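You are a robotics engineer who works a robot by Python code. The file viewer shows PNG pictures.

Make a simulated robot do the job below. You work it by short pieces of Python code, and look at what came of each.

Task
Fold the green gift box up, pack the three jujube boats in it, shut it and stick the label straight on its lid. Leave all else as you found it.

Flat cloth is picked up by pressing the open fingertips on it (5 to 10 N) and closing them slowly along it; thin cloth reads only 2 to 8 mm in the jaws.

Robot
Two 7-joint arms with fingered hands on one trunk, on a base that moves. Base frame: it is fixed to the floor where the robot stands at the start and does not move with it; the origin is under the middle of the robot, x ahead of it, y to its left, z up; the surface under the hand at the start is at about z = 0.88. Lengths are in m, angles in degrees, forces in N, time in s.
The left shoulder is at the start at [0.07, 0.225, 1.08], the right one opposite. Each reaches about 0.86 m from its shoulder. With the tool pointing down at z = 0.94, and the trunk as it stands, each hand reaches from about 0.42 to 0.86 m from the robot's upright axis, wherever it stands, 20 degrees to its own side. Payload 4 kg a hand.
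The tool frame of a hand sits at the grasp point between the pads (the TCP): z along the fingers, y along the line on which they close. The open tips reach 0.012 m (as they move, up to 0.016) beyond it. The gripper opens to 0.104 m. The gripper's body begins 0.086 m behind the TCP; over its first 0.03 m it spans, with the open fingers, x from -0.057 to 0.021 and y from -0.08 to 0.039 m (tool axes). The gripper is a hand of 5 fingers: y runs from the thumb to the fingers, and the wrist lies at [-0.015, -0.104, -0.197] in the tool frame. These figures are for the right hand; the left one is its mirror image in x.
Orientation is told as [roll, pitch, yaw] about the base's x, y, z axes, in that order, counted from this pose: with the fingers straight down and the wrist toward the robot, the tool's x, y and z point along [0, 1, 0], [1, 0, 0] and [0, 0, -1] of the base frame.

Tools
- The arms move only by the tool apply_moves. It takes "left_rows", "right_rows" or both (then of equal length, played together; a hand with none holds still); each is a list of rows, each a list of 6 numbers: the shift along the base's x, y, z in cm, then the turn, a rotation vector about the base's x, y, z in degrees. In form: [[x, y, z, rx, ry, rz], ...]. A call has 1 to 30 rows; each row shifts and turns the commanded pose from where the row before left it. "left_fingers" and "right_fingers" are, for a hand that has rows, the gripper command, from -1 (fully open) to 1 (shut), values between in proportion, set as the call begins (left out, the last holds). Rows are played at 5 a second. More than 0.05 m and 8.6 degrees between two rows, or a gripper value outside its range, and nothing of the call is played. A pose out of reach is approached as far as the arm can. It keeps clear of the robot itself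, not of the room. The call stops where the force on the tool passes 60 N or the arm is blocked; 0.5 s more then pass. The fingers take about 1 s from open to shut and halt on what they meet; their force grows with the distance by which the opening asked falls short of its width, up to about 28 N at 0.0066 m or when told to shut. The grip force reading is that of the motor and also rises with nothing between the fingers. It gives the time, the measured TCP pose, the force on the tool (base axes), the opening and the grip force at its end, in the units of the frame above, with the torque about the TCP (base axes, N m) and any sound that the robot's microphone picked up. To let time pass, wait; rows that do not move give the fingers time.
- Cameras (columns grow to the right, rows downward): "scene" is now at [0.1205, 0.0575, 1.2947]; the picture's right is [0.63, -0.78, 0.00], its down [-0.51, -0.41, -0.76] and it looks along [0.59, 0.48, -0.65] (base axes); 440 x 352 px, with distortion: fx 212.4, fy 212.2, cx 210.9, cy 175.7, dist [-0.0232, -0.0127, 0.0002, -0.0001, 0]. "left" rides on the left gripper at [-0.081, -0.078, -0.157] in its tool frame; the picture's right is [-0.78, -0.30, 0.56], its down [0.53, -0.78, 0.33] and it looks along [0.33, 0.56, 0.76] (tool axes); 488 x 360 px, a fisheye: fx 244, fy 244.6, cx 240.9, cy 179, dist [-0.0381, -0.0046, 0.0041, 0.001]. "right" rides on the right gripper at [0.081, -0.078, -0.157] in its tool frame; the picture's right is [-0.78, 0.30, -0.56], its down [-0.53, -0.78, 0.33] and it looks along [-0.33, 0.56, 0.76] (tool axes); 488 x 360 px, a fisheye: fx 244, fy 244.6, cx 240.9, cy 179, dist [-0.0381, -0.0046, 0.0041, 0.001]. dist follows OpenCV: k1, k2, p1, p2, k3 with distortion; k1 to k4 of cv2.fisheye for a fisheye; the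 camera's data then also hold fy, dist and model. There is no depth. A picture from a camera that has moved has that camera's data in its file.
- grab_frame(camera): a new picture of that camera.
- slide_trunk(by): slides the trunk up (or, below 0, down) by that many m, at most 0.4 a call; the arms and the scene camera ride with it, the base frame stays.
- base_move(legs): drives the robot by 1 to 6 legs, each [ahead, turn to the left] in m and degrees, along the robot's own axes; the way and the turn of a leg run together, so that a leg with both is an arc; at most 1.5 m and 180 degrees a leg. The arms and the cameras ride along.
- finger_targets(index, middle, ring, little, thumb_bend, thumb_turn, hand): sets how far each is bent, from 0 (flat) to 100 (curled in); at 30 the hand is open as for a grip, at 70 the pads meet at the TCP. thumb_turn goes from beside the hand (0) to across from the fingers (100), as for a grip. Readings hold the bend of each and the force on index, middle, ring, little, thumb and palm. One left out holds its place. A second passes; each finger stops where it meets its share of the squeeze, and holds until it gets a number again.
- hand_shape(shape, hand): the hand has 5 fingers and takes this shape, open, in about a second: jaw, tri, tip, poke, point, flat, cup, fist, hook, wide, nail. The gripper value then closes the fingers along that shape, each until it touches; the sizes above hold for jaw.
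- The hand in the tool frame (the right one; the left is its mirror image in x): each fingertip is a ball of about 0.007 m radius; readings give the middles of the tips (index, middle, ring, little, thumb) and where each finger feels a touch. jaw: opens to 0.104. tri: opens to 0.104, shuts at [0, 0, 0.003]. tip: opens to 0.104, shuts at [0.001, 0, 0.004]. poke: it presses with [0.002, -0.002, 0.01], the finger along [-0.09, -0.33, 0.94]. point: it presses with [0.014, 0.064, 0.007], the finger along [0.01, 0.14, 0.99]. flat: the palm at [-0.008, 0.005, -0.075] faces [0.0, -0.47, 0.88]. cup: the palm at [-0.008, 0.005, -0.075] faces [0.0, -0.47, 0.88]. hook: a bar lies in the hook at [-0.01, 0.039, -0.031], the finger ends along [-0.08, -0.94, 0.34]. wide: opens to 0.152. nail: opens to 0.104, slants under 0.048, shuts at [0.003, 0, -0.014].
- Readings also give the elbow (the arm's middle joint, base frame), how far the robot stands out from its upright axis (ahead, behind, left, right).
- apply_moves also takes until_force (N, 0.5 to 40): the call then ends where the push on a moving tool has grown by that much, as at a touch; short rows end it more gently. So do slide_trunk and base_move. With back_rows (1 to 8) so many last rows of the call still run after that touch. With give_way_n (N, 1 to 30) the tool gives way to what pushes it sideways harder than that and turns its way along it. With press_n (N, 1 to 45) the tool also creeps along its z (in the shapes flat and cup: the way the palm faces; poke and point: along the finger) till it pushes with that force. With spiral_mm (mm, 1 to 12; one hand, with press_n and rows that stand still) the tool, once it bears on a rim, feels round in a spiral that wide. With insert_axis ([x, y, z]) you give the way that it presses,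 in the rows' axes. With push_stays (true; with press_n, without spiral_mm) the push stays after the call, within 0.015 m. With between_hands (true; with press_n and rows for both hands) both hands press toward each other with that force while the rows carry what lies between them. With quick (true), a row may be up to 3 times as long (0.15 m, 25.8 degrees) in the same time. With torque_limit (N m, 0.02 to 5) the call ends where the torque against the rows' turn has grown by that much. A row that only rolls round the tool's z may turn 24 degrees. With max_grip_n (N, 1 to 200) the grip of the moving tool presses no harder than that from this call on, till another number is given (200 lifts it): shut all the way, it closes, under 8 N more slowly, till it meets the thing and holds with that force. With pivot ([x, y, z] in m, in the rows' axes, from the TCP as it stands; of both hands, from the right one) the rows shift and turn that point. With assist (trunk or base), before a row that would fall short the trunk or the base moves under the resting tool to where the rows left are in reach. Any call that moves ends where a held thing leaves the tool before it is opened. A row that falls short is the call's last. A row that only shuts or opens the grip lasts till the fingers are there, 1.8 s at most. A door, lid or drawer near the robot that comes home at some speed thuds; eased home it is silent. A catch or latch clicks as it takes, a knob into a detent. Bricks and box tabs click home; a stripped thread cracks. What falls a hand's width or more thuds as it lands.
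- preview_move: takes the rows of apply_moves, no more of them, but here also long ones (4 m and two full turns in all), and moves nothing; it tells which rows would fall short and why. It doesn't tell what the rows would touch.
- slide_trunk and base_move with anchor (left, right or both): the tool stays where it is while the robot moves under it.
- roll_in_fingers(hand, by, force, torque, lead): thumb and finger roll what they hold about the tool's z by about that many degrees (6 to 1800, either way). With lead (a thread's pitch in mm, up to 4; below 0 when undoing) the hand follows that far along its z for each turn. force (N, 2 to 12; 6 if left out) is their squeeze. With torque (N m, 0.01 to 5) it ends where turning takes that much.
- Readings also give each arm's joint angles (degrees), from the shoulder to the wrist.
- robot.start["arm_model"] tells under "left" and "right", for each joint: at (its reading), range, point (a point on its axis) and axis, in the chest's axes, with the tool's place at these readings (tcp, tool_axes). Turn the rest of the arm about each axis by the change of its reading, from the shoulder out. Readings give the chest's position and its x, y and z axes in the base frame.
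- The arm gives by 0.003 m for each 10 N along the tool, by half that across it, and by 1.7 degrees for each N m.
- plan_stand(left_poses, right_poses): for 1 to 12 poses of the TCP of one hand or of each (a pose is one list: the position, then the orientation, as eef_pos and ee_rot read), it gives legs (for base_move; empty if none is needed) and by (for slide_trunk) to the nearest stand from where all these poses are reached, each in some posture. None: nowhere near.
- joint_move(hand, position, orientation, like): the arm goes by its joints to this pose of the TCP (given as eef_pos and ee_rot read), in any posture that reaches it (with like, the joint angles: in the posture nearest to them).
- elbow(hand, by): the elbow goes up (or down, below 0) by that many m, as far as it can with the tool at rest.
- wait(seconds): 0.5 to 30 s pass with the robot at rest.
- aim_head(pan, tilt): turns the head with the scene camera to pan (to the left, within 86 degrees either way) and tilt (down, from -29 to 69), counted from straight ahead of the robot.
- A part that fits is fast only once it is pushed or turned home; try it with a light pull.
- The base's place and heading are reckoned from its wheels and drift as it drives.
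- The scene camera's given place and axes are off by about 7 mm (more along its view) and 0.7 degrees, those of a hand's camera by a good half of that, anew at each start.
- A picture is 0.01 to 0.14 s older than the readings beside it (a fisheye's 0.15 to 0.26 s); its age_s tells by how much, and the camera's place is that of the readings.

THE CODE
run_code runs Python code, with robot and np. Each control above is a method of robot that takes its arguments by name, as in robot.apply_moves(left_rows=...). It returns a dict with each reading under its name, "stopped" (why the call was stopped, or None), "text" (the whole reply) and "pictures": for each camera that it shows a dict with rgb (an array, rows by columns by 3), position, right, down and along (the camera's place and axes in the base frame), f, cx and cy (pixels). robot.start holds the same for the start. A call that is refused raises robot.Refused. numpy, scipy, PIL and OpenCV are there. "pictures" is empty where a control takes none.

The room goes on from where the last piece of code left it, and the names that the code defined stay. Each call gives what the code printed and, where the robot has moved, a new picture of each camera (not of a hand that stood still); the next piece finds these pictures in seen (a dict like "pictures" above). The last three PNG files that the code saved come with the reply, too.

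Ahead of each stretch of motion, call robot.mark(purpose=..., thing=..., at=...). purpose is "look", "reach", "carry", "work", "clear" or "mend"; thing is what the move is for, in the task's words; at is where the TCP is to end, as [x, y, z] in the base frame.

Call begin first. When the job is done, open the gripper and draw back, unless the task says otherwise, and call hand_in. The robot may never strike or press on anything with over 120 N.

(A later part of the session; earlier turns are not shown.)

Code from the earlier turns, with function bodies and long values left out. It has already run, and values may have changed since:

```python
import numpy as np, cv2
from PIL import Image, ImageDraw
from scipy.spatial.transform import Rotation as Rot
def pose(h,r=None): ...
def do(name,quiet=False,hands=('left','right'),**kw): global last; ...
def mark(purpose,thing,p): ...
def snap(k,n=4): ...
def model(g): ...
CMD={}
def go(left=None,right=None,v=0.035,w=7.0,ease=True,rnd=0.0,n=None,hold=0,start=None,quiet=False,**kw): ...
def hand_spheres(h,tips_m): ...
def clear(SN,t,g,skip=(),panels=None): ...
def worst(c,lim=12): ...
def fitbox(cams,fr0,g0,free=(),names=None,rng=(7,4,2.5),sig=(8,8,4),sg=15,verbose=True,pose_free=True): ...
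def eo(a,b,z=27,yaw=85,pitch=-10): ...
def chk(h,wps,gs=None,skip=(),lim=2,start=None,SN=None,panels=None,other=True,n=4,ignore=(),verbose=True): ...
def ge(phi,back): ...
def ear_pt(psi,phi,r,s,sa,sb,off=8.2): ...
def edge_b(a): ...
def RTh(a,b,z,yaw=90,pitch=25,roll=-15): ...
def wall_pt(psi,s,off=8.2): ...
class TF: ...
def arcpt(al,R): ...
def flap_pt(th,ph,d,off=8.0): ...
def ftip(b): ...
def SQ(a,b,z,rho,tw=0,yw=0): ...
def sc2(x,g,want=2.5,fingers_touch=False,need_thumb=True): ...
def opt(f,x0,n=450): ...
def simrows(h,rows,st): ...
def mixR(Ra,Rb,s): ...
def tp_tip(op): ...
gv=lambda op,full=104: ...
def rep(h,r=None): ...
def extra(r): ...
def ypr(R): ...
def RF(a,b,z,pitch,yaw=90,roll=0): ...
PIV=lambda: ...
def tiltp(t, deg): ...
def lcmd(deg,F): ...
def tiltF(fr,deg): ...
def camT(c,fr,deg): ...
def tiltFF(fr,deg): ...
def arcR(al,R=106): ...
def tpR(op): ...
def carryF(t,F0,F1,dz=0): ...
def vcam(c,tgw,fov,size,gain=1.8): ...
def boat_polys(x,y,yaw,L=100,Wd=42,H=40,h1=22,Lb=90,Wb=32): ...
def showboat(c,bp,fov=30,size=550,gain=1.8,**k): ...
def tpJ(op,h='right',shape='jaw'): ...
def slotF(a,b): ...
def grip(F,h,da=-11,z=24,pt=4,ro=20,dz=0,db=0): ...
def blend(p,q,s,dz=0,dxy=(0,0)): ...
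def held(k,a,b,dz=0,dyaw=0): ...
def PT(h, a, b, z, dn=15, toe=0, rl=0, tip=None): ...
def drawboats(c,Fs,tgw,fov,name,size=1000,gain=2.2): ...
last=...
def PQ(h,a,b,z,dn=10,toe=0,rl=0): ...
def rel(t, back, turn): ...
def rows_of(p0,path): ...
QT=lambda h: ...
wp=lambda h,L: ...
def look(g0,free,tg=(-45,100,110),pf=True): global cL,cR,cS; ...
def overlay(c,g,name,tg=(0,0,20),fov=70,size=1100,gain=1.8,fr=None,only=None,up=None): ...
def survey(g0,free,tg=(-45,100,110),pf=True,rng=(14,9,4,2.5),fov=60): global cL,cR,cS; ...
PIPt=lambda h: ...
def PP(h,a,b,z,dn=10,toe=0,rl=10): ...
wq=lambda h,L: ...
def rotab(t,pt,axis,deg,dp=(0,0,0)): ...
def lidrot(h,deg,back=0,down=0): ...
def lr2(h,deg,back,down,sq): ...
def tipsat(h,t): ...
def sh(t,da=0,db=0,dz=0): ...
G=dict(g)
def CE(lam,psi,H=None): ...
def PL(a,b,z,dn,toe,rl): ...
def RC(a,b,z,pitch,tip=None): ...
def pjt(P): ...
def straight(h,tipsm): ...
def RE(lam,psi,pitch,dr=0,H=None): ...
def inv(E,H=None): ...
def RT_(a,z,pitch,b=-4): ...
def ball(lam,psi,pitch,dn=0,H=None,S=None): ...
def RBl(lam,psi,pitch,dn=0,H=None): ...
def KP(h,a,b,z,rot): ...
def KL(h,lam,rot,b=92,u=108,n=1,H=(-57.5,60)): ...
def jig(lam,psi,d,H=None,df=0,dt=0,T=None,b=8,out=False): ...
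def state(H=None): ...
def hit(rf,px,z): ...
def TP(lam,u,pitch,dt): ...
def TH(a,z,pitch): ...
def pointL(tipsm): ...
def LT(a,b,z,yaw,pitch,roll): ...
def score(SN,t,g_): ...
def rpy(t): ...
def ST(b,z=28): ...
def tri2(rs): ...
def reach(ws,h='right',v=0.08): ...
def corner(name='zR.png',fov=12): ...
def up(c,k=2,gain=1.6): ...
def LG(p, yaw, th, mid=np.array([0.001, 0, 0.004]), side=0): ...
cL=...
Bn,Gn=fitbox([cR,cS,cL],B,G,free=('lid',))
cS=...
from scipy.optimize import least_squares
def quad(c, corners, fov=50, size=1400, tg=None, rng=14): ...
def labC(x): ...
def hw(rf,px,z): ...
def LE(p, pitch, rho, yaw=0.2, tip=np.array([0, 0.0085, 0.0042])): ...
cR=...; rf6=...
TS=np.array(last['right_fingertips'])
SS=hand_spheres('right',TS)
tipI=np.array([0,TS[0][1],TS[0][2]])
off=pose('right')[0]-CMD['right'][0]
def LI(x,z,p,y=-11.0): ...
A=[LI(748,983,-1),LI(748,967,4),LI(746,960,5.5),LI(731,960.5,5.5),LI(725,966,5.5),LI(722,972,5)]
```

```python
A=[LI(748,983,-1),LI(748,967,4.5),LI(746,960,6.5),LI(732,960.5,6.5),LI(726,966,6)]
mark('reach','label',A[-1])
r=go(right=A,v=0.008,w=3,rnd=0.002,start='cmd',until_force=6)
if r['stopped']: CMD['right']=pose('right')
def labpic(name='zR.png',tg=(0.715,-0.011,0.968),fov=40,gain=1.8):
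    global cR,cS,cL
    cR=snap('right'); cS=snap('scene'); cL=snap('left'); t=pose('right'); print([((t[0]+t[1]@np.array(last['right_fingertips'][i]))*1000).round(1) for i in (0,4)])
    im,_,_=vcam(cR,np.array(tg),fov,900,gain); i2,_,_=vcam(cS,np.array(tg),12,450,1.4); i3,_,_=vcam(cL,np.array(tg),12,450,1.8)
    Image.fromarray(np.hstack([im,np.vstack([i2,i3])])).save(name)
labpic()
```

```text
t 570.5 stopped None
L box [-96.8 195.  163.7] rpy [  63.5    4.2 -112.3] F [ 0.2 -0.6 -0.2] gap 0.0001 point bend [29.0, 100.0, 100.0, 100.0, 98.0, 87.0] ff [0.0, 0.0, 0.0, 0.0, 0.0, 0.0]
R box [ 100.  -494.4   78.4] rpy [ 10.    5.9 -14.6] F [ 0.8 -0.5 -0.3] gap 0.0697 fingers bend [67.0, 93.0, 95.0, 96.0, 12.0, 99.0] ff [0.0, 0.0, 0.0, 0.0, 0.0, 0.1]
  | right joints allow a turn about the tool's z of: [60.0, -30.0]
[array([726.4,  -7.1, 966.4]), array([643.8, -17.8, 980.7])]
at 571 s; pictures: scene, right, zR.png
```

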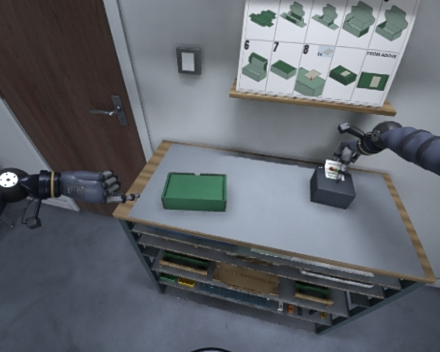

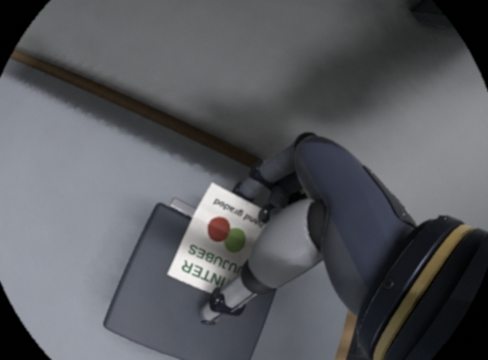

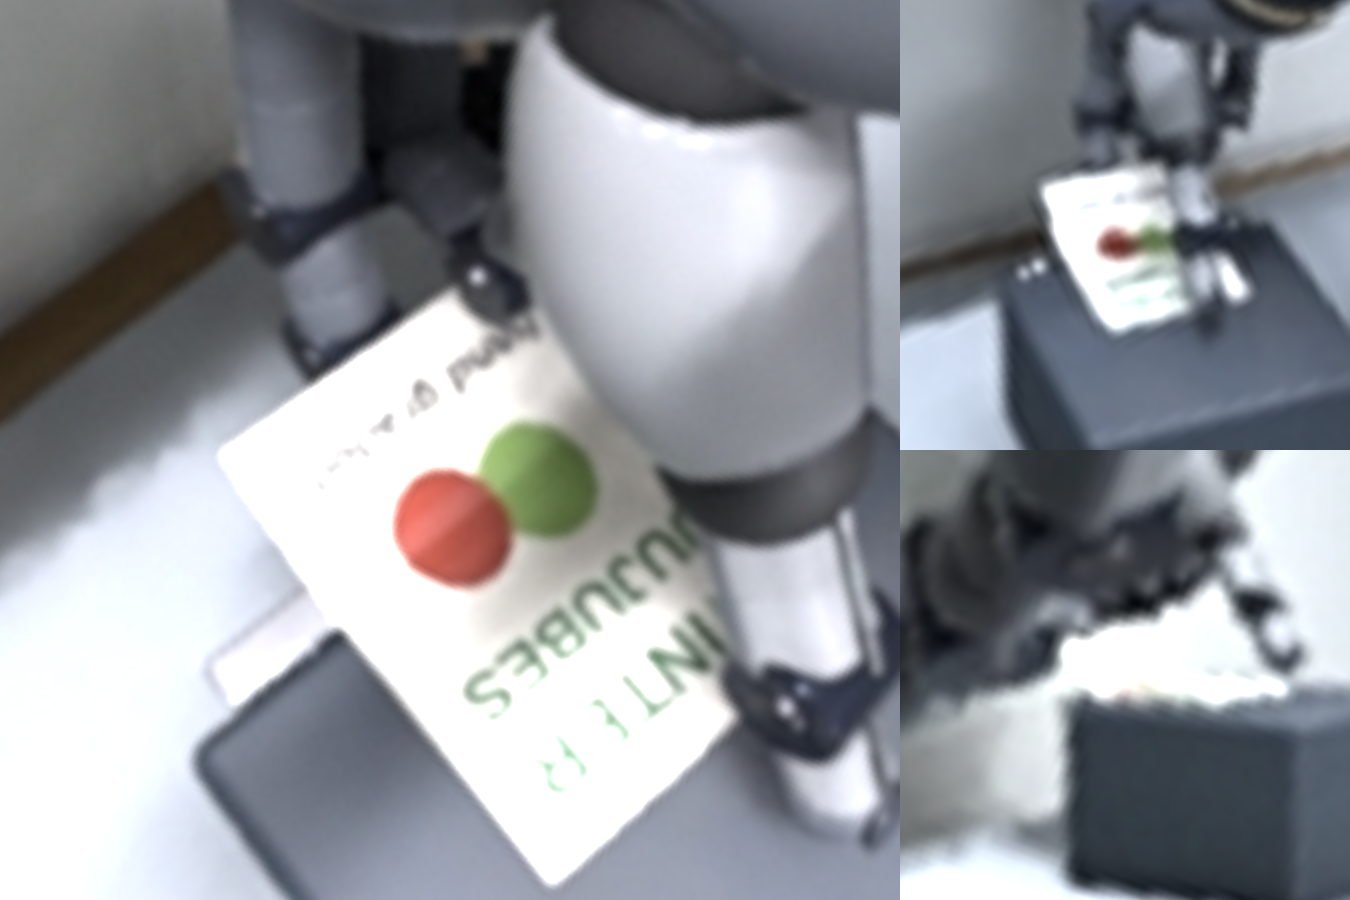

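```python
A5=LI(722,972,6,y=-9.5)
mark('reach','label',A5)
r=go(right=[A5],v=0.004,w=3,start='cmd')
r=do('finger_targets',thumb_bend=64,hand='right')
for k in range(6):
    if last['right_bend'][4]>=62: break
    r=do('wait',seconds=0.8,quiet=True); print(last['right_bend'],np.array(last['right_fingertips'])[[0,4]]*1000,last['right_finger forces'])
labpic()
```

```text
t 571.5 stopped None
L box [-96.8 195.  163.7] rpy [  63.5    4.2 -112.3] F [-0.1 -0.5 -0.1] gap 0.0001 point bend [29.0, 100.0, 100.0, 100.0, 98.0, 87.0] ff [0.1, 0.1, 0.1, 0.0, 0.0, 0.0]
R box [  96.1 -490.9   84.1] rpy [  9.9   6.1 -14.6] F [ 1.6  0.2 -0.1] gap 0.0699 fingers bend [67.0, 93.0, 95.0, 96.0, 12.0, 99.0] ff [0.1, 0.0, 0.1, 0.1, 0.0, 0.0]
  | right joints allow a turn about the tool's z of: [60.0, -40.0]
t 572.8 stopped None
L box [-96.8 195.  163.7] rpy [  63.5    4.2 -112.3] F [-0.3 -0.7 -1.1] gap 0.0001 point bend [29.0, 100.0, 100.0, 100.0, 98.0, 87.0] ff [0.0, 0.0, 0.0, 0.1, 0.1, 0.0]
R box [  96.2 -490.4   83.9] rpy [ 10.    5.9 -14.5] F [-0.3  0.3  0.2] gap 0.026 fingers bend [67.0, 93.0, 95.0, 96.0, 62.0, 99.0] ff [0.1, 0.0, 0.1, 0.0, 0.0, 0.1]
  | left_mean force: [-0.29, 0.09, 0.14] | right_mean force: [0.13, 0.14, -0.05]
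[array([721.7,  -4.2, 971.9]), array([680.6,  -8.6, 974.4])]
at 573 s; pictures: scene, right, zR.png
```

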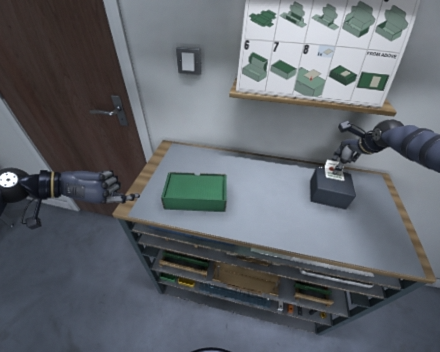

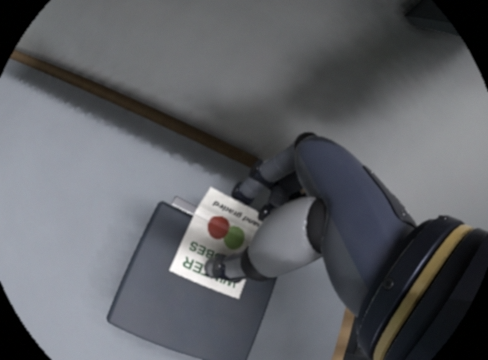

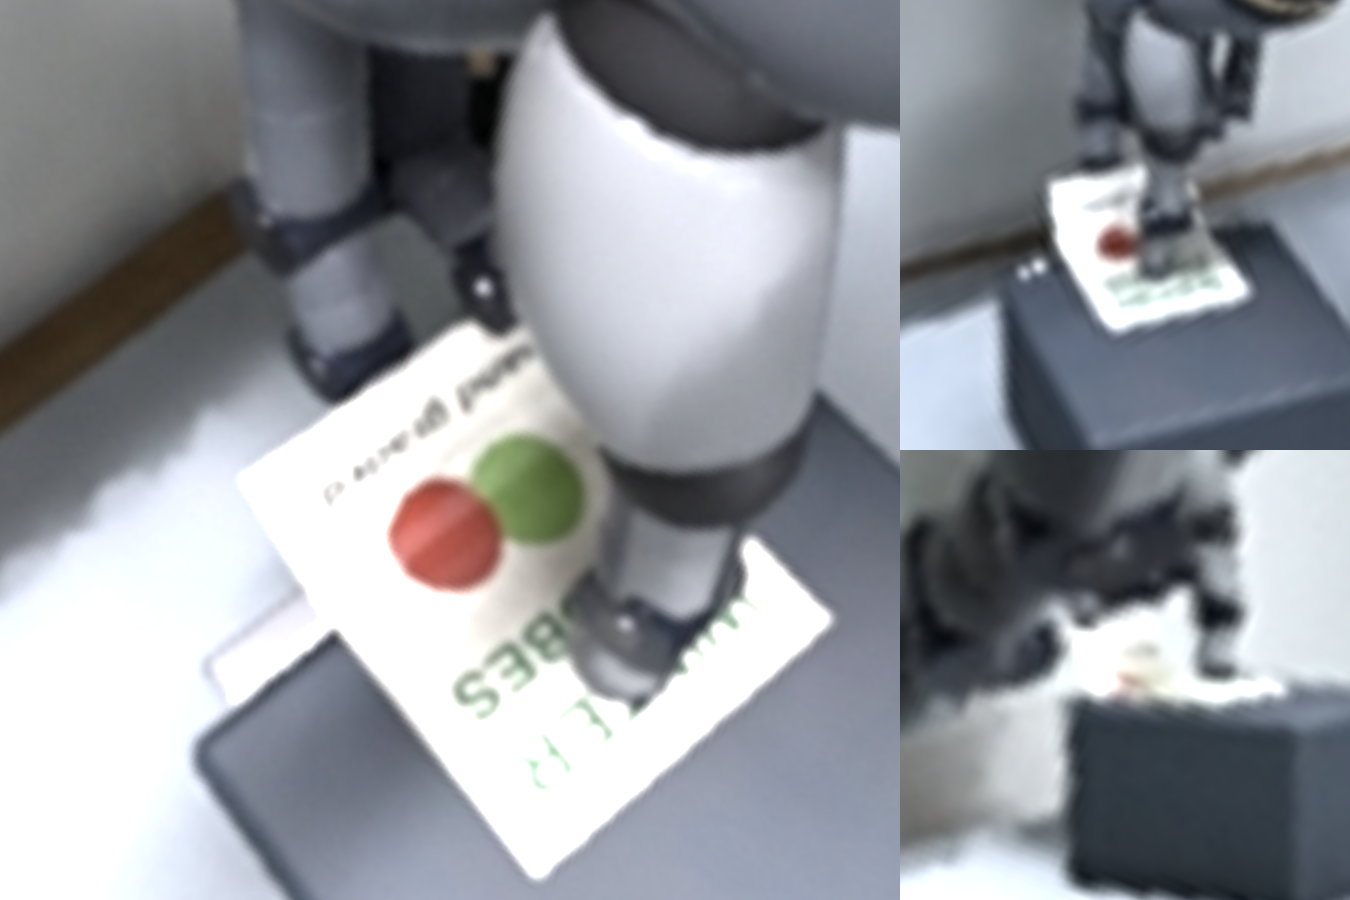

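```python
for k in range(4):
    r=do('wait',seconds=0.8,quiet=True); T_=np.array(last['right_fingertips'])[[0,4]]*1000; print(last['right_bend'],T_,last['right_finger forces'])
    if T_[1][1]>-18: break
labpic()
```

```text
[67.0, 93.0, 95.0, 96.0, 65.0, 99.0] [[  6.1  11.1   3.7]
 [  2.7 -17.5   3.7]] [0.1, 0.1, 0.1, 0.0, 0.1, 0.0]
[array([721.7,  -4.2, 971.9]), array([693.2,  -7.7, 974.2])]
at 574 s; pictures: scene, right, zR.png
```

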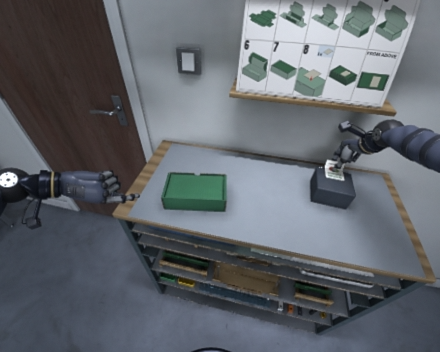

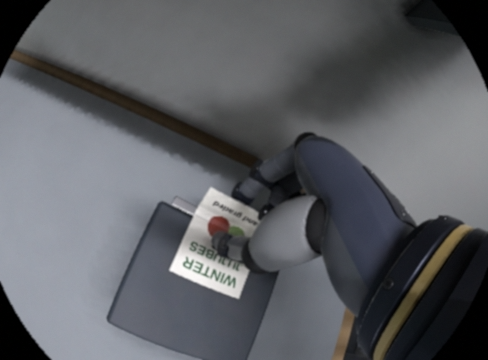

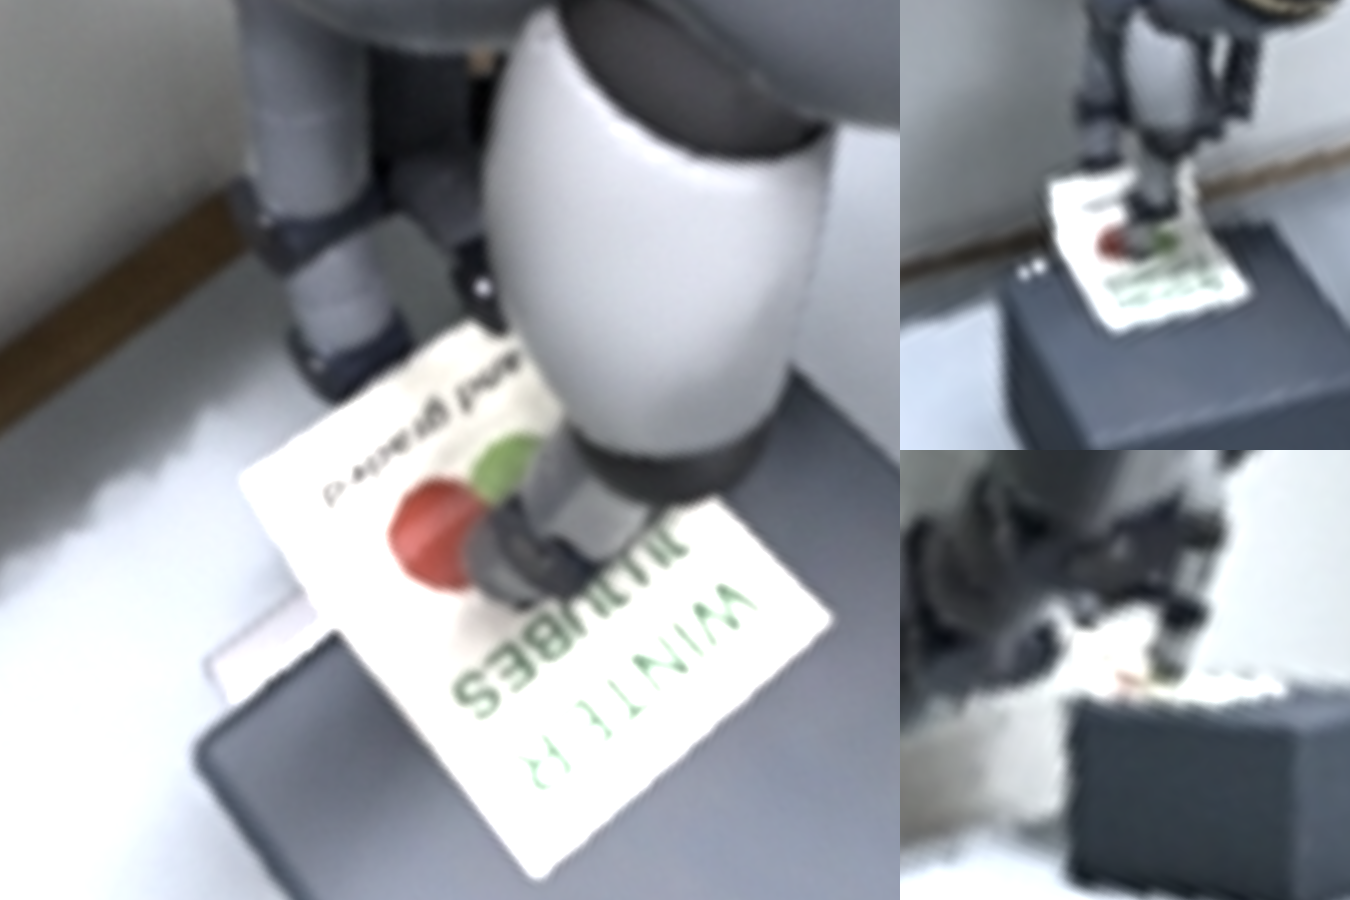

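```python
c0=CMD['right']; t1=(c0[0]+[0.002,-0.0005,0.0005],c0[1])
mark('reach','label',t1)
r=go(right=[t1],v=0.004,start='cmd',hold=3,right_fingers=1.0,max_grip_n=10)
print(np.array(last['right_fingertips'])[[0,4]]*1000,r['right_gripper_force'])
labpic()
```

```text
t 575.7 stopped None
L box [-96.9 195.4 163.6] rpy [  63.5    4.2 -112.3] F [ 0.6  0.3 -0.1] gap 0.0001 point bend [29.0, 100.0, 100.0, 100.0, 98.0, 87.0] ff [0.1, 0.0, 0.0, 0.0, 0.0, 0.0]
R box [  99.6 -491.1   84.7] rpy [ 10.    5.9 -14.5] F [0.4 1.1 0.5] gap 0.0 tip bend [70.0, 99.0, 100.0, 100.0, 70.0, 100.0] ff [7.7, 0.1, 0.0, 0.0, 8.9, 0.1]
  | left_mean force: [-0.17, -0.2, -0.03] | right_mean force: [-0.45, 0.78, 0.23] | right_touch: [[0.0014, -0.0007, 0.0038], -, -, -, [0.0002, -0.0026, 0.0037]] | right joints allow a turn about the tool's z of: [60.0, -30.0]
[[ 2.3  3.5  4.2]
 [ 0.3 -7.3  3. ]] 9.8
[array([717.6,  -7.7, 972.3]), array([706.9,  -9.9, 974.3])]
at 576 s; pictures: scene, right, zR.png
```

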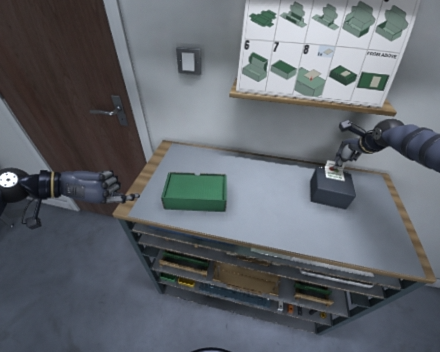

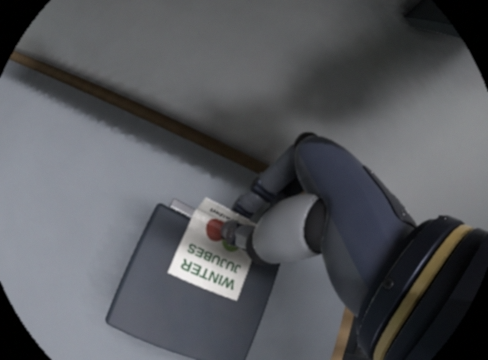

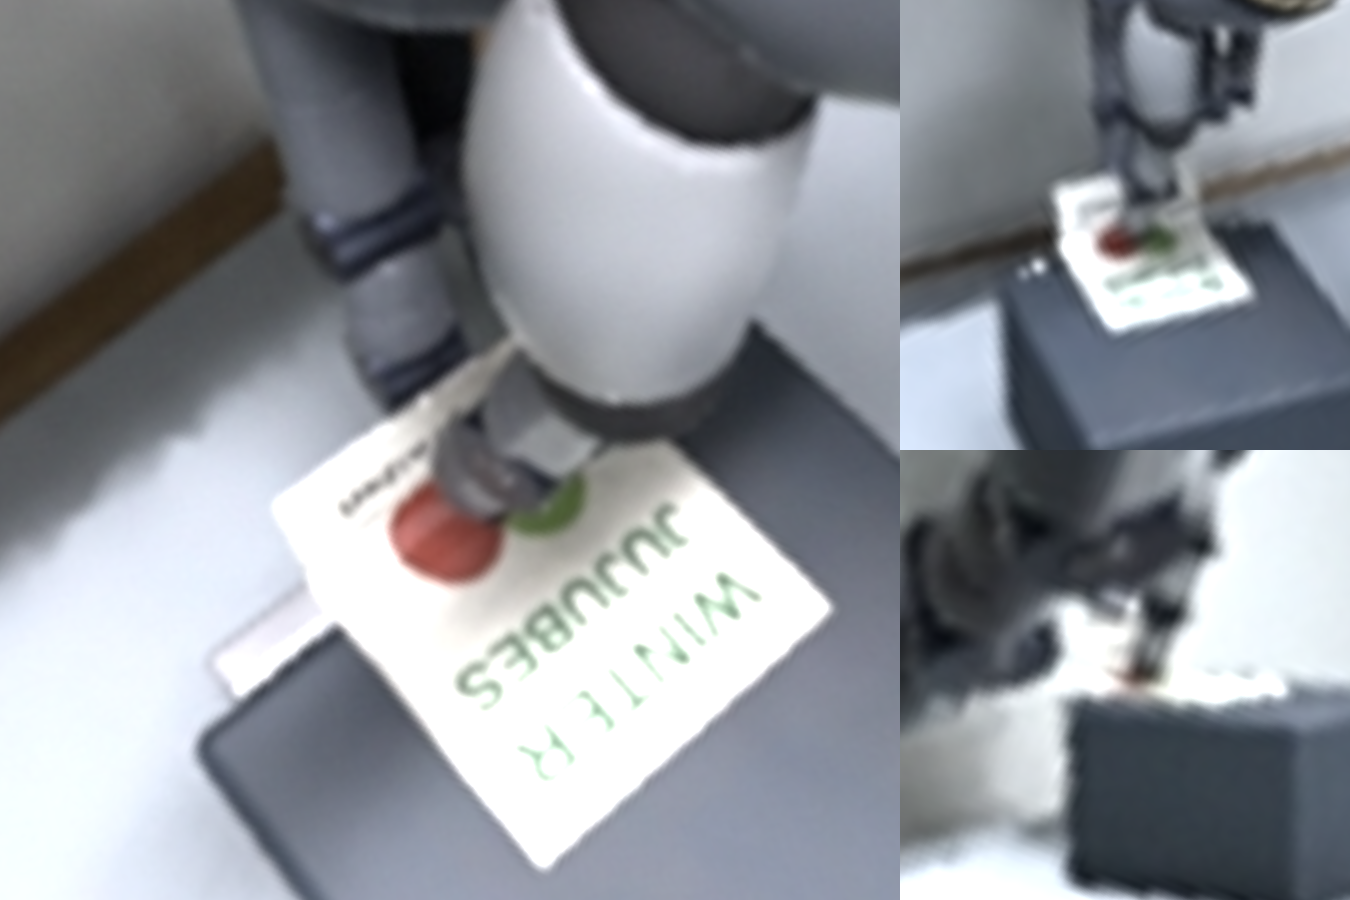

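```python
PIN=np.array([0.001,-0.0018,0.0037])
t=CMD['right']; p0=t[0]+t[1]@PIN; print(p0*1000)
SP=hand_spheres('right',last['right_fingertips'])
A=[LE(p0+np.array(d)/1000,p,10,tip=PIN) for d,p in (((-2,0,13),6),((-14,0,34),6),((-30,0,54),6))]
ok=chk('right',A,G,SN=SP,lim=0.5); print(reach(A),[worst(clear(SP,t,G),50).get('shelf') for t in A])
mark('carry','label',A[-1])
if ok:
    r=go(right=A,v=0.006,w=3,rnd=0.004,start='cmd',until_force=6)
    if r['stopped']: CMD['right']=pose('right')
    labpic(tg=(0.68,-0.011,0.995),fov=46)
```

```text
[710.10412488  -7.71573966 971.81251515]
clear {'lip': (5.7, 'index3', 0), 'disp': (7.8, 'thumb3', 0)}
every row is in reach [(32.9, 'wrist'), (35.4, 'wrist'), (41.0, 'palm')]
t 578.9 stopped None
L box [-96.8 195.1 163.7] rpy [  63.5    4.2 -112.3] F [0.3 0.1 0.5] gap 0.0001 point bend [29.0, 100.0, 100.0, 100.0, 98.0, 87.0] ff [0.0, 0.1, 0.0, 0.1, 0.0, 0.0]
R box [  69.7 -485.   139.3] rpy [ 10.    5.9 -14.5] F [ 0.1  0.2 -0.6] gap 0.0 tip bend [70.0, 100.0, 100.0, 100.0, 70.0, 100.0] ff [9.1, 0.0, 0.1, 0.0, 9.1, 0.0]
  | right_touch: [[0.0017, -0.001, 0.003], -, -, -, [-0.0003, -0.0007, 0.0029]] | right joints allow a turn about the tool's z of: [80.0, -60.0]
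[array([ 687.6,   -9.2, 1027. ]), array([ 677.3,  -12.5, 1029.7])]
at 579 s; pictures: scene, right, zR.png
```

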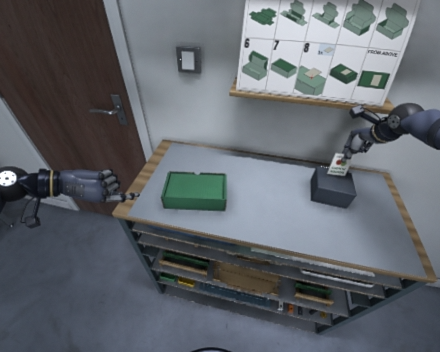

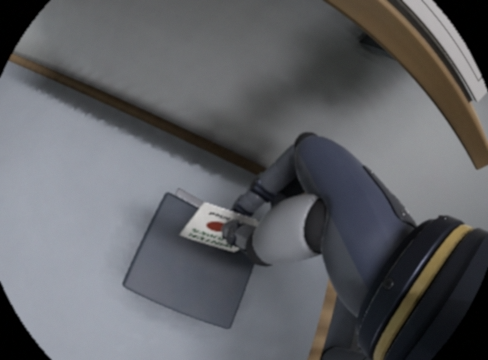

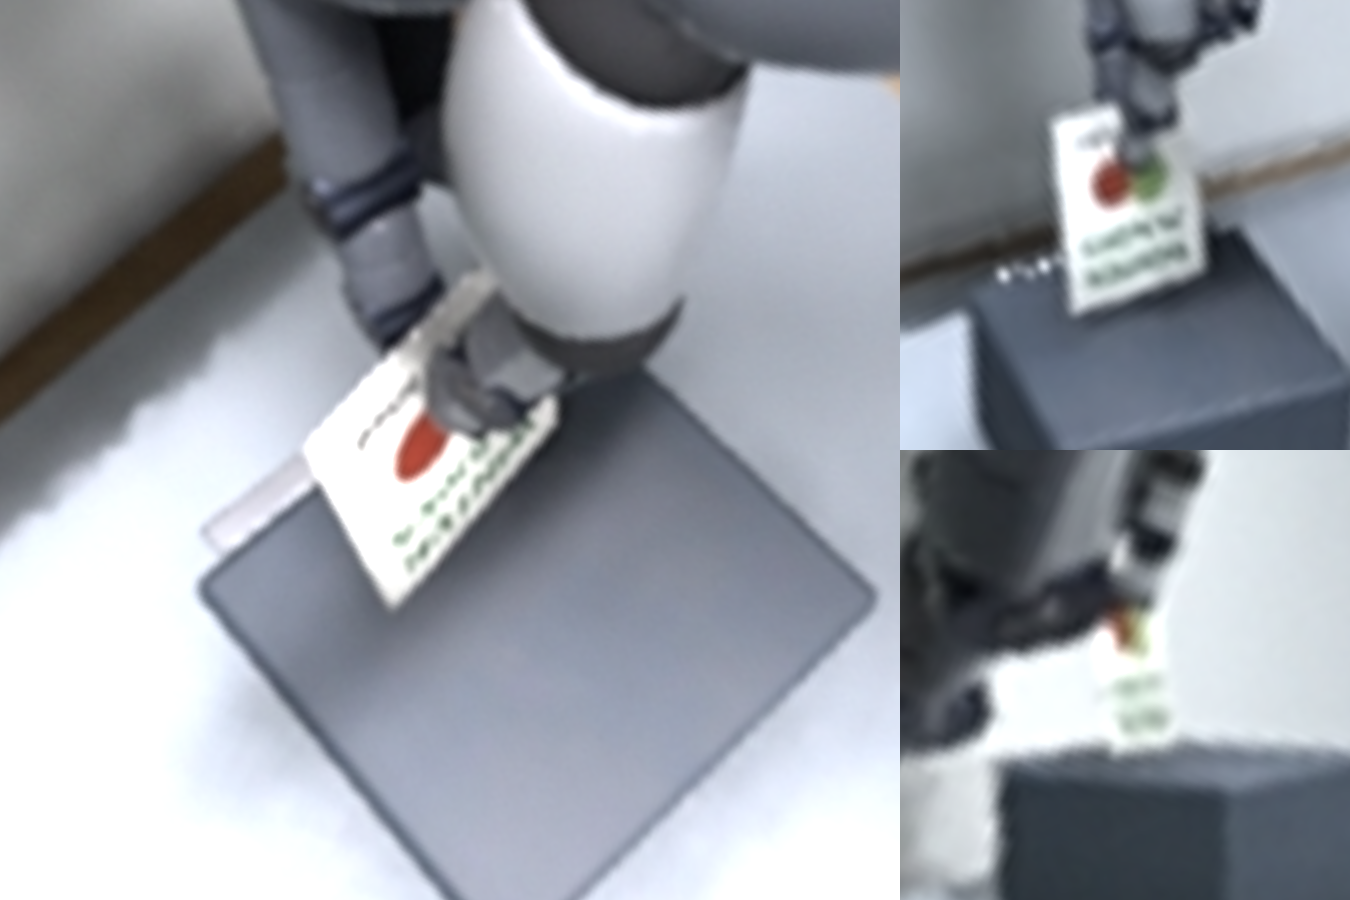

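```python
print(np.array(last['right_fingertips'])[[0,4]]*1000)
tgL=np.array([0.678,-0.011,1.005])
i1,pjR,rfR=vcam(cR,tgL,26,900,1.3); i2,pjS,rfS=vcam(cS,tgL,8,900,1.1)
Image.fromarray(np.hstack([i1,i2])).save('zR.png')
```

```text
[[ 2.6  4.   4.1]
 [-0.3 -6.5  2. ]]
at 579 s; pictures: zR.png
```

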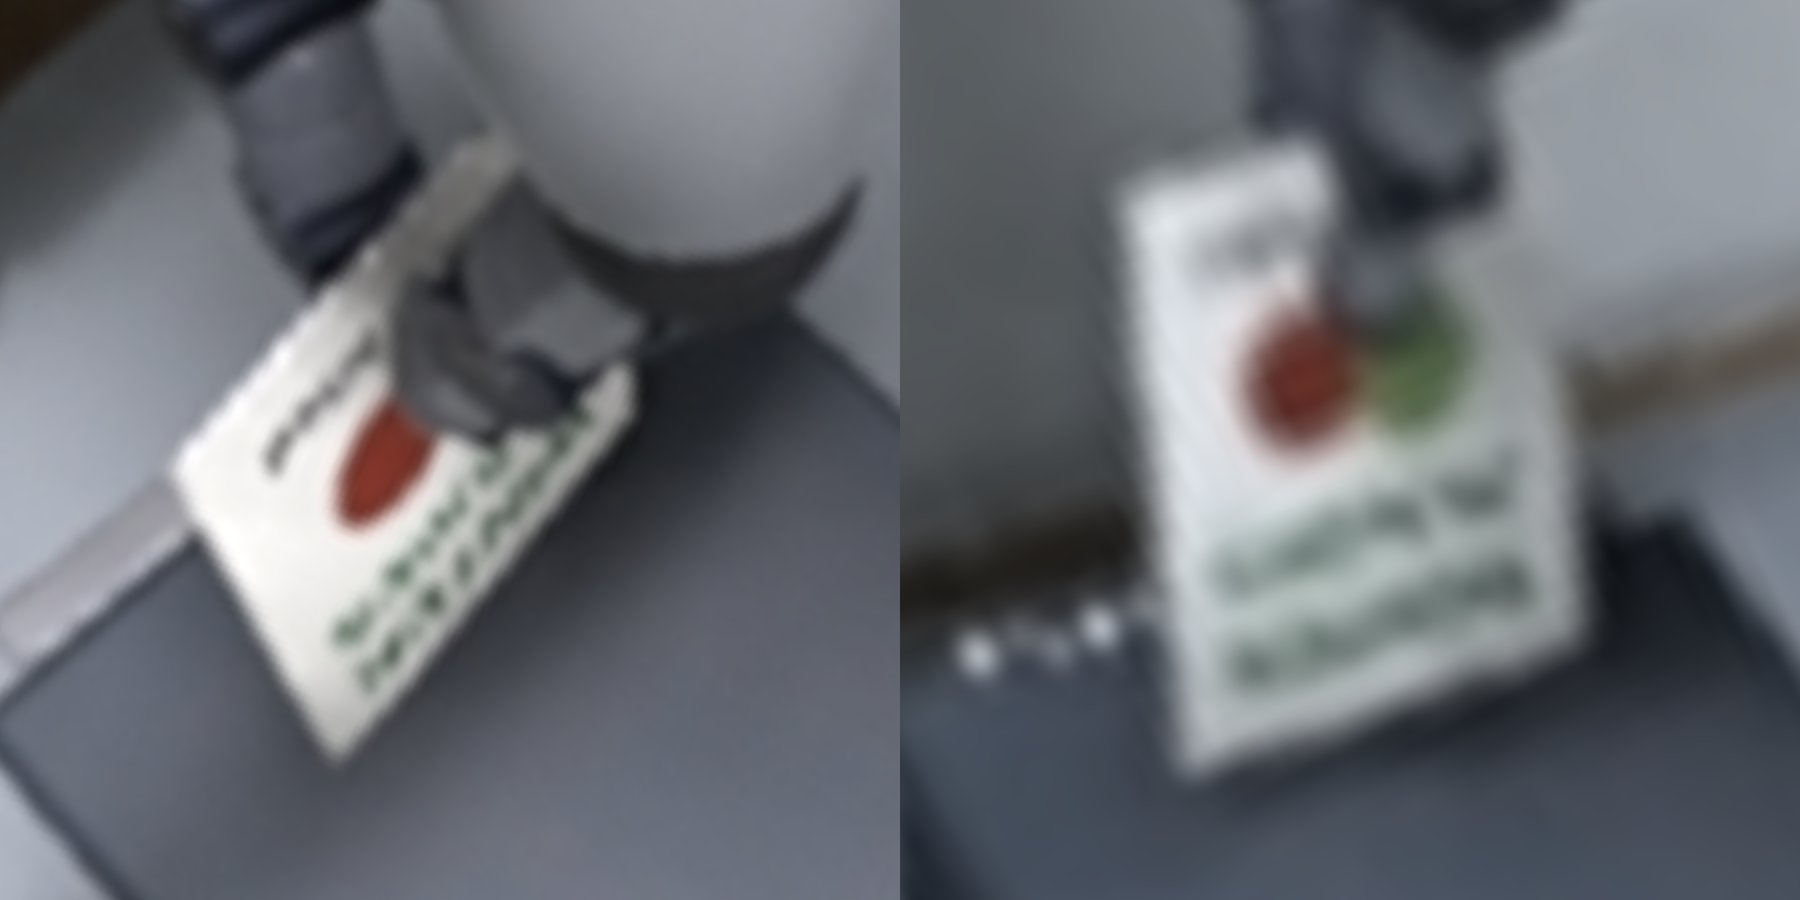

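```python
QR=np.array([[643,398],[490,122],[171,470],[338,772]],float); QS=np.array([[695,645],[615,95],[213,182],[285,787]],float)
def labP(x):
    # x: centre mm, yaw, lean (0 = flat, 90 = held end straight up), twist in its own plane
    R=Rot.from_euler('ZYZ',[x[3],-x[4],x[5]],degrees=True).as_matrix(); return x[:3]/1000+np.array([[-40,-30,0],[40,-30,0],[40,30,0],[-40,30,0]])/1000@R.T,R
wR=np.array([1,0.4,1,1])[:,None]; wS=np.array([1,0,1,1])[:,None]*0.3
def res(x): 
    P=labP(x[:6])[0]; return np.r_[((pjR(P)-QR)*wR).ravel(),((pjS(P)+x[6:8]-QS)*wS).ravel(),x[6:8]*0.1]
f=least_squares(res,[678,-11,1005,12,75,0,0,0]); print(f.x.round(1),f.fun.round(1)); P,Rl=labP(f.x[:6]); print((P*1000).round(1))
t=pose('right'); pin=t[0]+t[1]@PIN; print('pinch in label',(Rl.T@(pin-f.x[:3]/1000)*1000).round(1))
f1=least_squares(lambda x:((pjR(labP(x)[0])-QR)*wR).ravel(),f.x[:6]); print(f1.x.round(1),f1.fun.round(1))
```

```text
[ 6.829e+02 -1.360e+01  9.925e+02  9.500e+00  7.630e+01 -1.000e-01
  1.500e+00 -7.480e+01] [-15.4  21.5  22.2 -29.8  -8.9   7.5  15.4 -16.   -3.8  -3.2   0.   -0.
   0.2   8.9   3.5  -3.2   0.1  -7.5]
[[ 678.5  -44.7  953.6]
 [ 697.2  -41.6 1031.3]
 [ 687.3   17.5 1031.4]
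 [ 668.6   14.5  953.6]]
pinch in label [34.1  2.9  8.9]
[ 6.834e+02 -1.390e+01  9.906e+02  9.500e+00  7.610e+01  1.000e-01] [-16.3  21.6  20.7 -28.1  -8.6   8.5  16.7 -17.8]
at 579 s; pictures: none, as the robot has not moved
```

```python
for i,(a_,b_) in enumerate(zip(QR,QS)):
    p,e=tri2([rfR(*a_),rfS(*b_)]); print(i,(p*1000).round(1),np.round(np.array(e)*1000,1))
p,e=tri2([rfR(388,462),rfS(402,382)]); print('red',(p*1000).round(1),np.round(np.array(e)*1000,1))
print(pin*1000)
i3,pjL,rfL=vcam(cL,tgL,8,900,1.1); Image.fromarray(i3).save('zL.png')
```

```text
0 [676.8 -45.1 965.2] [0.6 0.6]
1 [ 688.2  -31.8 1045.9] [5.7 5.7]
2 [ 680.2   19.2 1051.5] [0.4 0.4]
3 [665.8  17.7 967.2] [0.8 0.8]
red [ 677.8   -3.3 1017.5] [1. 1.]
[ 681.84152206  -10.8877236  1027.73326803]
at 579 s; pictures: zL.png
```

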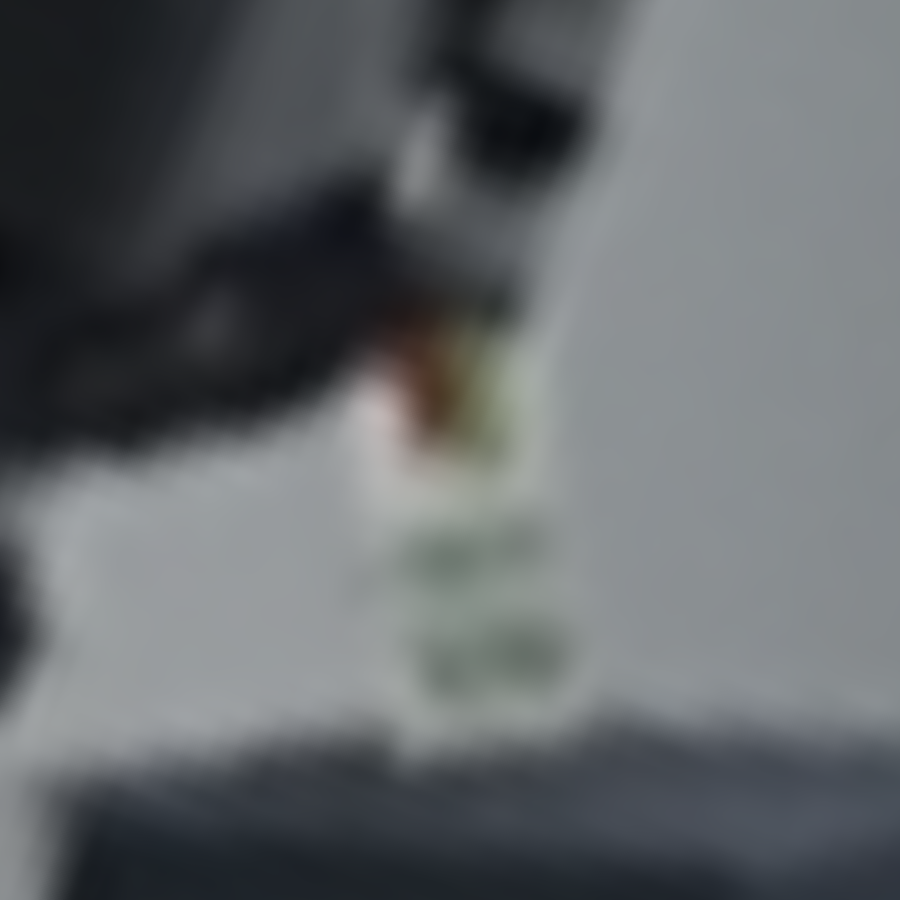

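```python
B=Bn; G['lid']=92
Rlab0=Rot.from_euler('ZYZ',[9.8,-79,0],degrees=True).as_matrix(); RLT=Rlab0.T@pose('right')[1]
def LP(a,b,z,lean,dyaw=0,tw=0):
    R=Rot.from_euler('ZYZ',[B.yaw+dyaw,-lean,tw],degrees=True).as_matrix()@RLT
    return (B.w(np.array([a,b,z])/1000)-R@PIN,R)
c0=CMD['right']; v0=(c0[0]+[-0.012,0.005,0.025],c0[1])
H0=LP(-12,22,142,62); v1=blend(v0,H0,0.75); v1=(v1[0]+[0,0,0.015],v1[1])
ok=chk('right',[v0,v1,H0],G,SN=SP,lim=10,n=8)
print(reach([v0,v1,H0,LP(-12,22,116,62),LP(5,22,95,60),LP(15,22,72,58)],v=0.3))
for ln in (62,58,54,50): print(ln,reach([v0,v1,H0,LP(-12,22,116,62),LP(5,22,95,ln),LP(15,22,72,ln)],v=0.3))
if ok:
    mark('carry','label',H0)
    r=go(right=[v0,v1,H0],v=0.034,w=5,rnd=0.02,start='cmd',hold=1)
    cR=snap('right'); cS=snap('scene'); cL=snap('left')
    tgL=B.w(np.array([-15,22,105])/1000)
    i1,pjR,rfR=vcam(cR,tgL,34,900,1.5); i2,pjL,rfL=vcam(cL,tgL,22,900,1.5); i3,pjS,rfS=vcam(cS,tgL,14,900,1.2)
    Image.fromarray(np.hstack([i1,i2])).save('zR.png'); Image.fromarray(i3).save('zS.png'); print(np.array(last['right_fingertips'])[[0,4]]*1000)
```

```text
clear {}
every row is in reach
62 every row is in reach
58 every row is in reach
54 every row is in reach
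50 right hand would fall short: row 5 (row 5: the arm is stretched; short by 0.019 m and 2.0 degrees; no clear posture reaches the la
t 583.2 stopped None
L box [-97.1 195.8 163.9] rpy [  63.5    4.2 -112.2] F [-0.6  0.2 -0.4] gap 0.0001 point bend [29.0, 100.0, 100.0, 100.0, 98.0, 87.0] ff [0.0, 0.1, 0.0, 0.0, 0.0, 0.0]
R box [ -9.5  17.5 149.3] rpy [  6.9  22.6 -10.1] F [ 0.1 -0.3 -0.6] gap 0.0 tip bend [69.0, 100.0, 100.0, 100.0, 70.0, 100.0] ff [8.6, 0.0, 0.0, 0.0, 8.7, 0.0]
  | right_touch: [[0.0008, -0.0013, 0.0037], -, -, -, [0.0006, -0.001, 0.004]] | right joints allow a turn about the tool's z of: [30.0, -90.0]
[[ 2.6  4.   4.1]
 [-0.3 -6.5  2. ]]
at 583 s; pictures: scene, right, zR.png, zS.png
```

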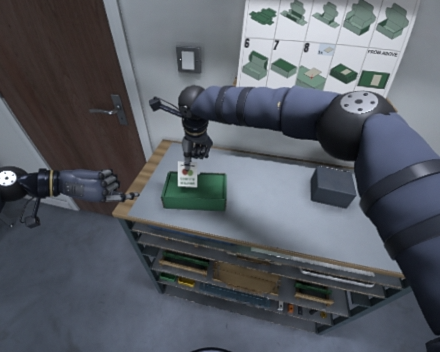

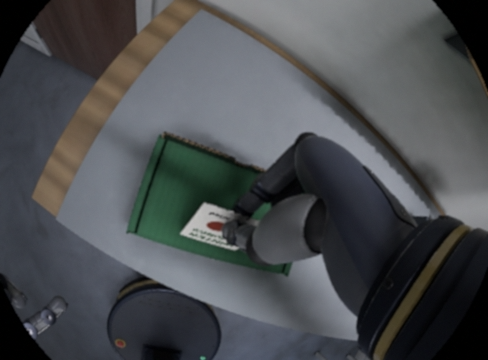

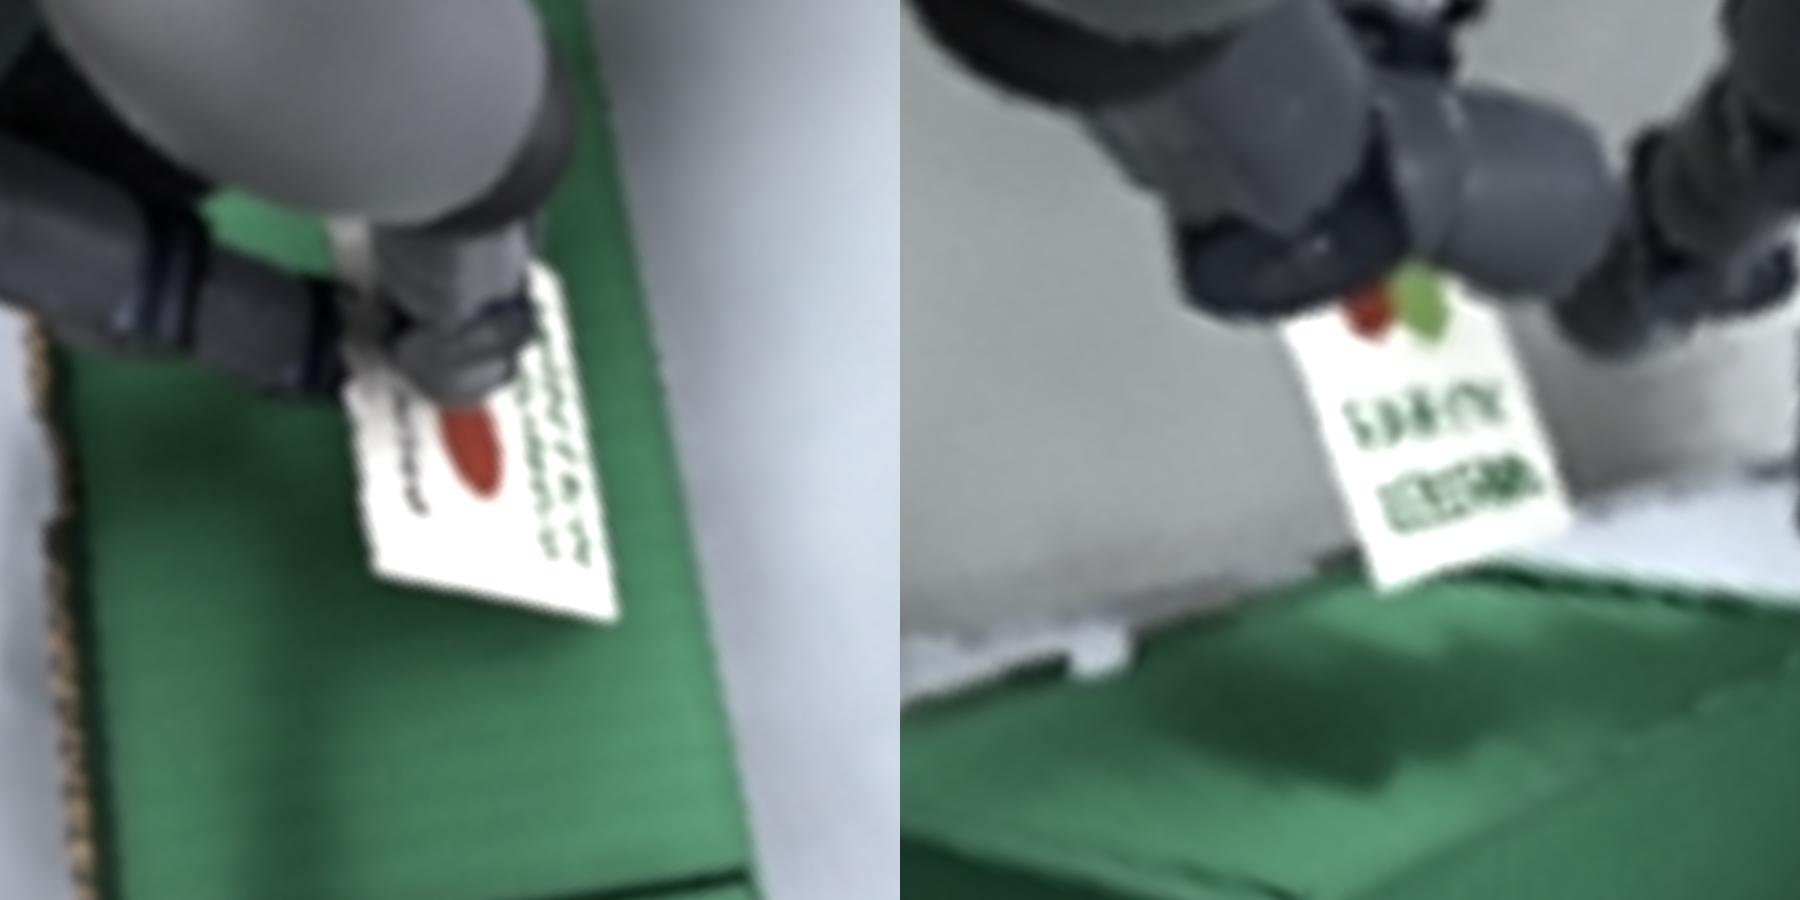

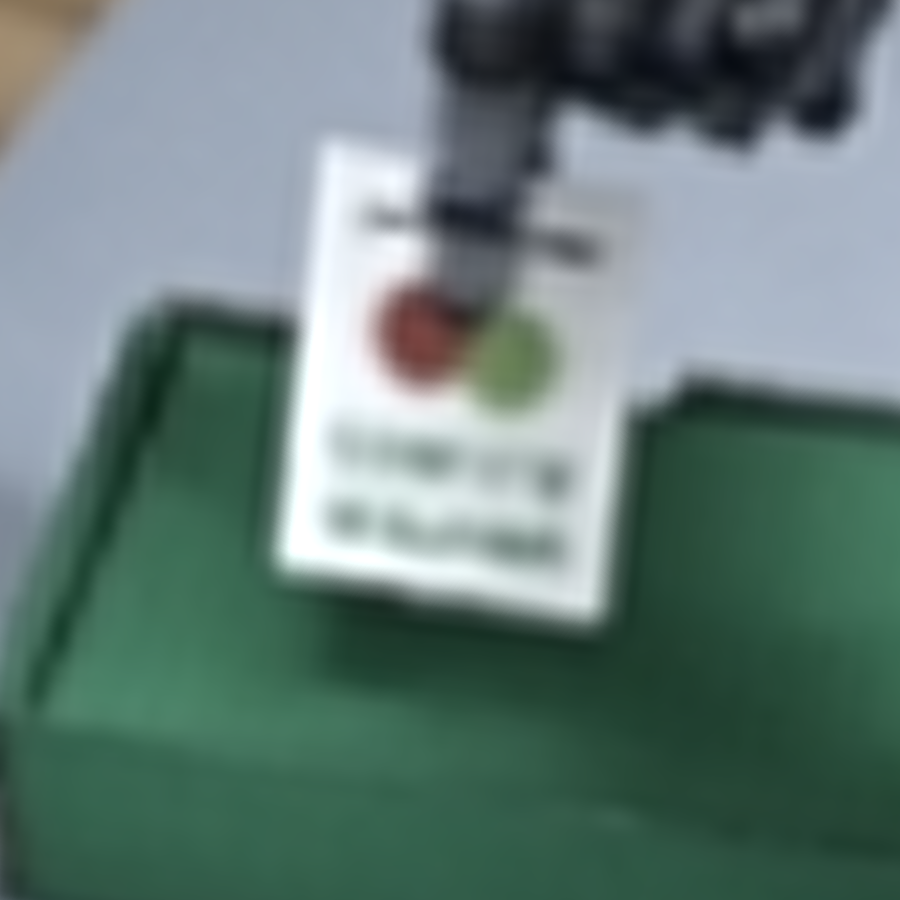

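```python
def bl(p): return (B.l(p)*1000).round(1)
for n,(r_,l_,s_) in dict(freeL=((621,627),(478,595),(276,577)),freeR=((556,270),(680,520),(606,632)),heldL=((374,573),None,(322,137))).items():
    if l_:
        p,e=tri2([rfR(*r_),rfL(*l_)]); print(n,'RL',bl(p),np.round(np.array(e)*1000,1))
        p,e=tri2([rfR(*r_),rfL(*l_),rfS(*s_)]); print(n,'RLS',bl(p),np.round(np.array(e)*1000,1))
    p,e=tri2([rfR(*r_),rfS(*s_)]); print(n,'RS',bl(p),np.round(np.array(e)*1000,1))
t=pose('right'); print('pinch',bl(t[0]+t[1]@PIN))
for cs,nm in (([cR],'R'),([cL],'L'),([cS],'S')):
    Bx,_=fitbox(cs,B,G,verbose=False); print(nm,bl(Bx.o),round(Bx.yaw-B.yaw,2))
i1=overlay(cR,G,None,(0,10,60),50,900,1.8,only=('lid','front','back','tL','tR')); i2=overlay(cL,G,None,(0,10,60),34,900,1.8,only=('lid','front','back','tL','tR'))
Image.fromarray(np.hstack([i1,i2])).save('zR.png'); print(np.array(model(G)['lid']).round(4))
```

```text
freeL RL [-39.5  51.6  89.4] [0.9 0.9]
freeL RLS [-39.   50.7  89.2] [1.4 0.7 1. ]
freeL RS [-38.5  51.   88.5] [1.1 1.1]
freeR RL [-39.3 -11.1  90.3] [0.7 0.7]
freeR RLS [-39.3 -11.8  89.7] [1.  0.7 0.6]
freeR RS [-38.9 -11.8  88.3] [0.4 0.4]
heldL RS [ -1.6  48.9 164.4] [0.8 0.8]
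pinch [-12.2  19.4 146.7]
R [0.4 2.6 0. ] 0.02
L [-3.8  2.6  0. ] -0.17
S [-0.  -1.1  0. ] -0.65
[[-59.7521  92.1     56.7642]
 [ 52.3479  92.1     56.7642]
 [ 52.3479 -92.1     56.7642]
 [-59.7521 -92.1     56.7642]]
at 583 s; pictures: zR.png
```

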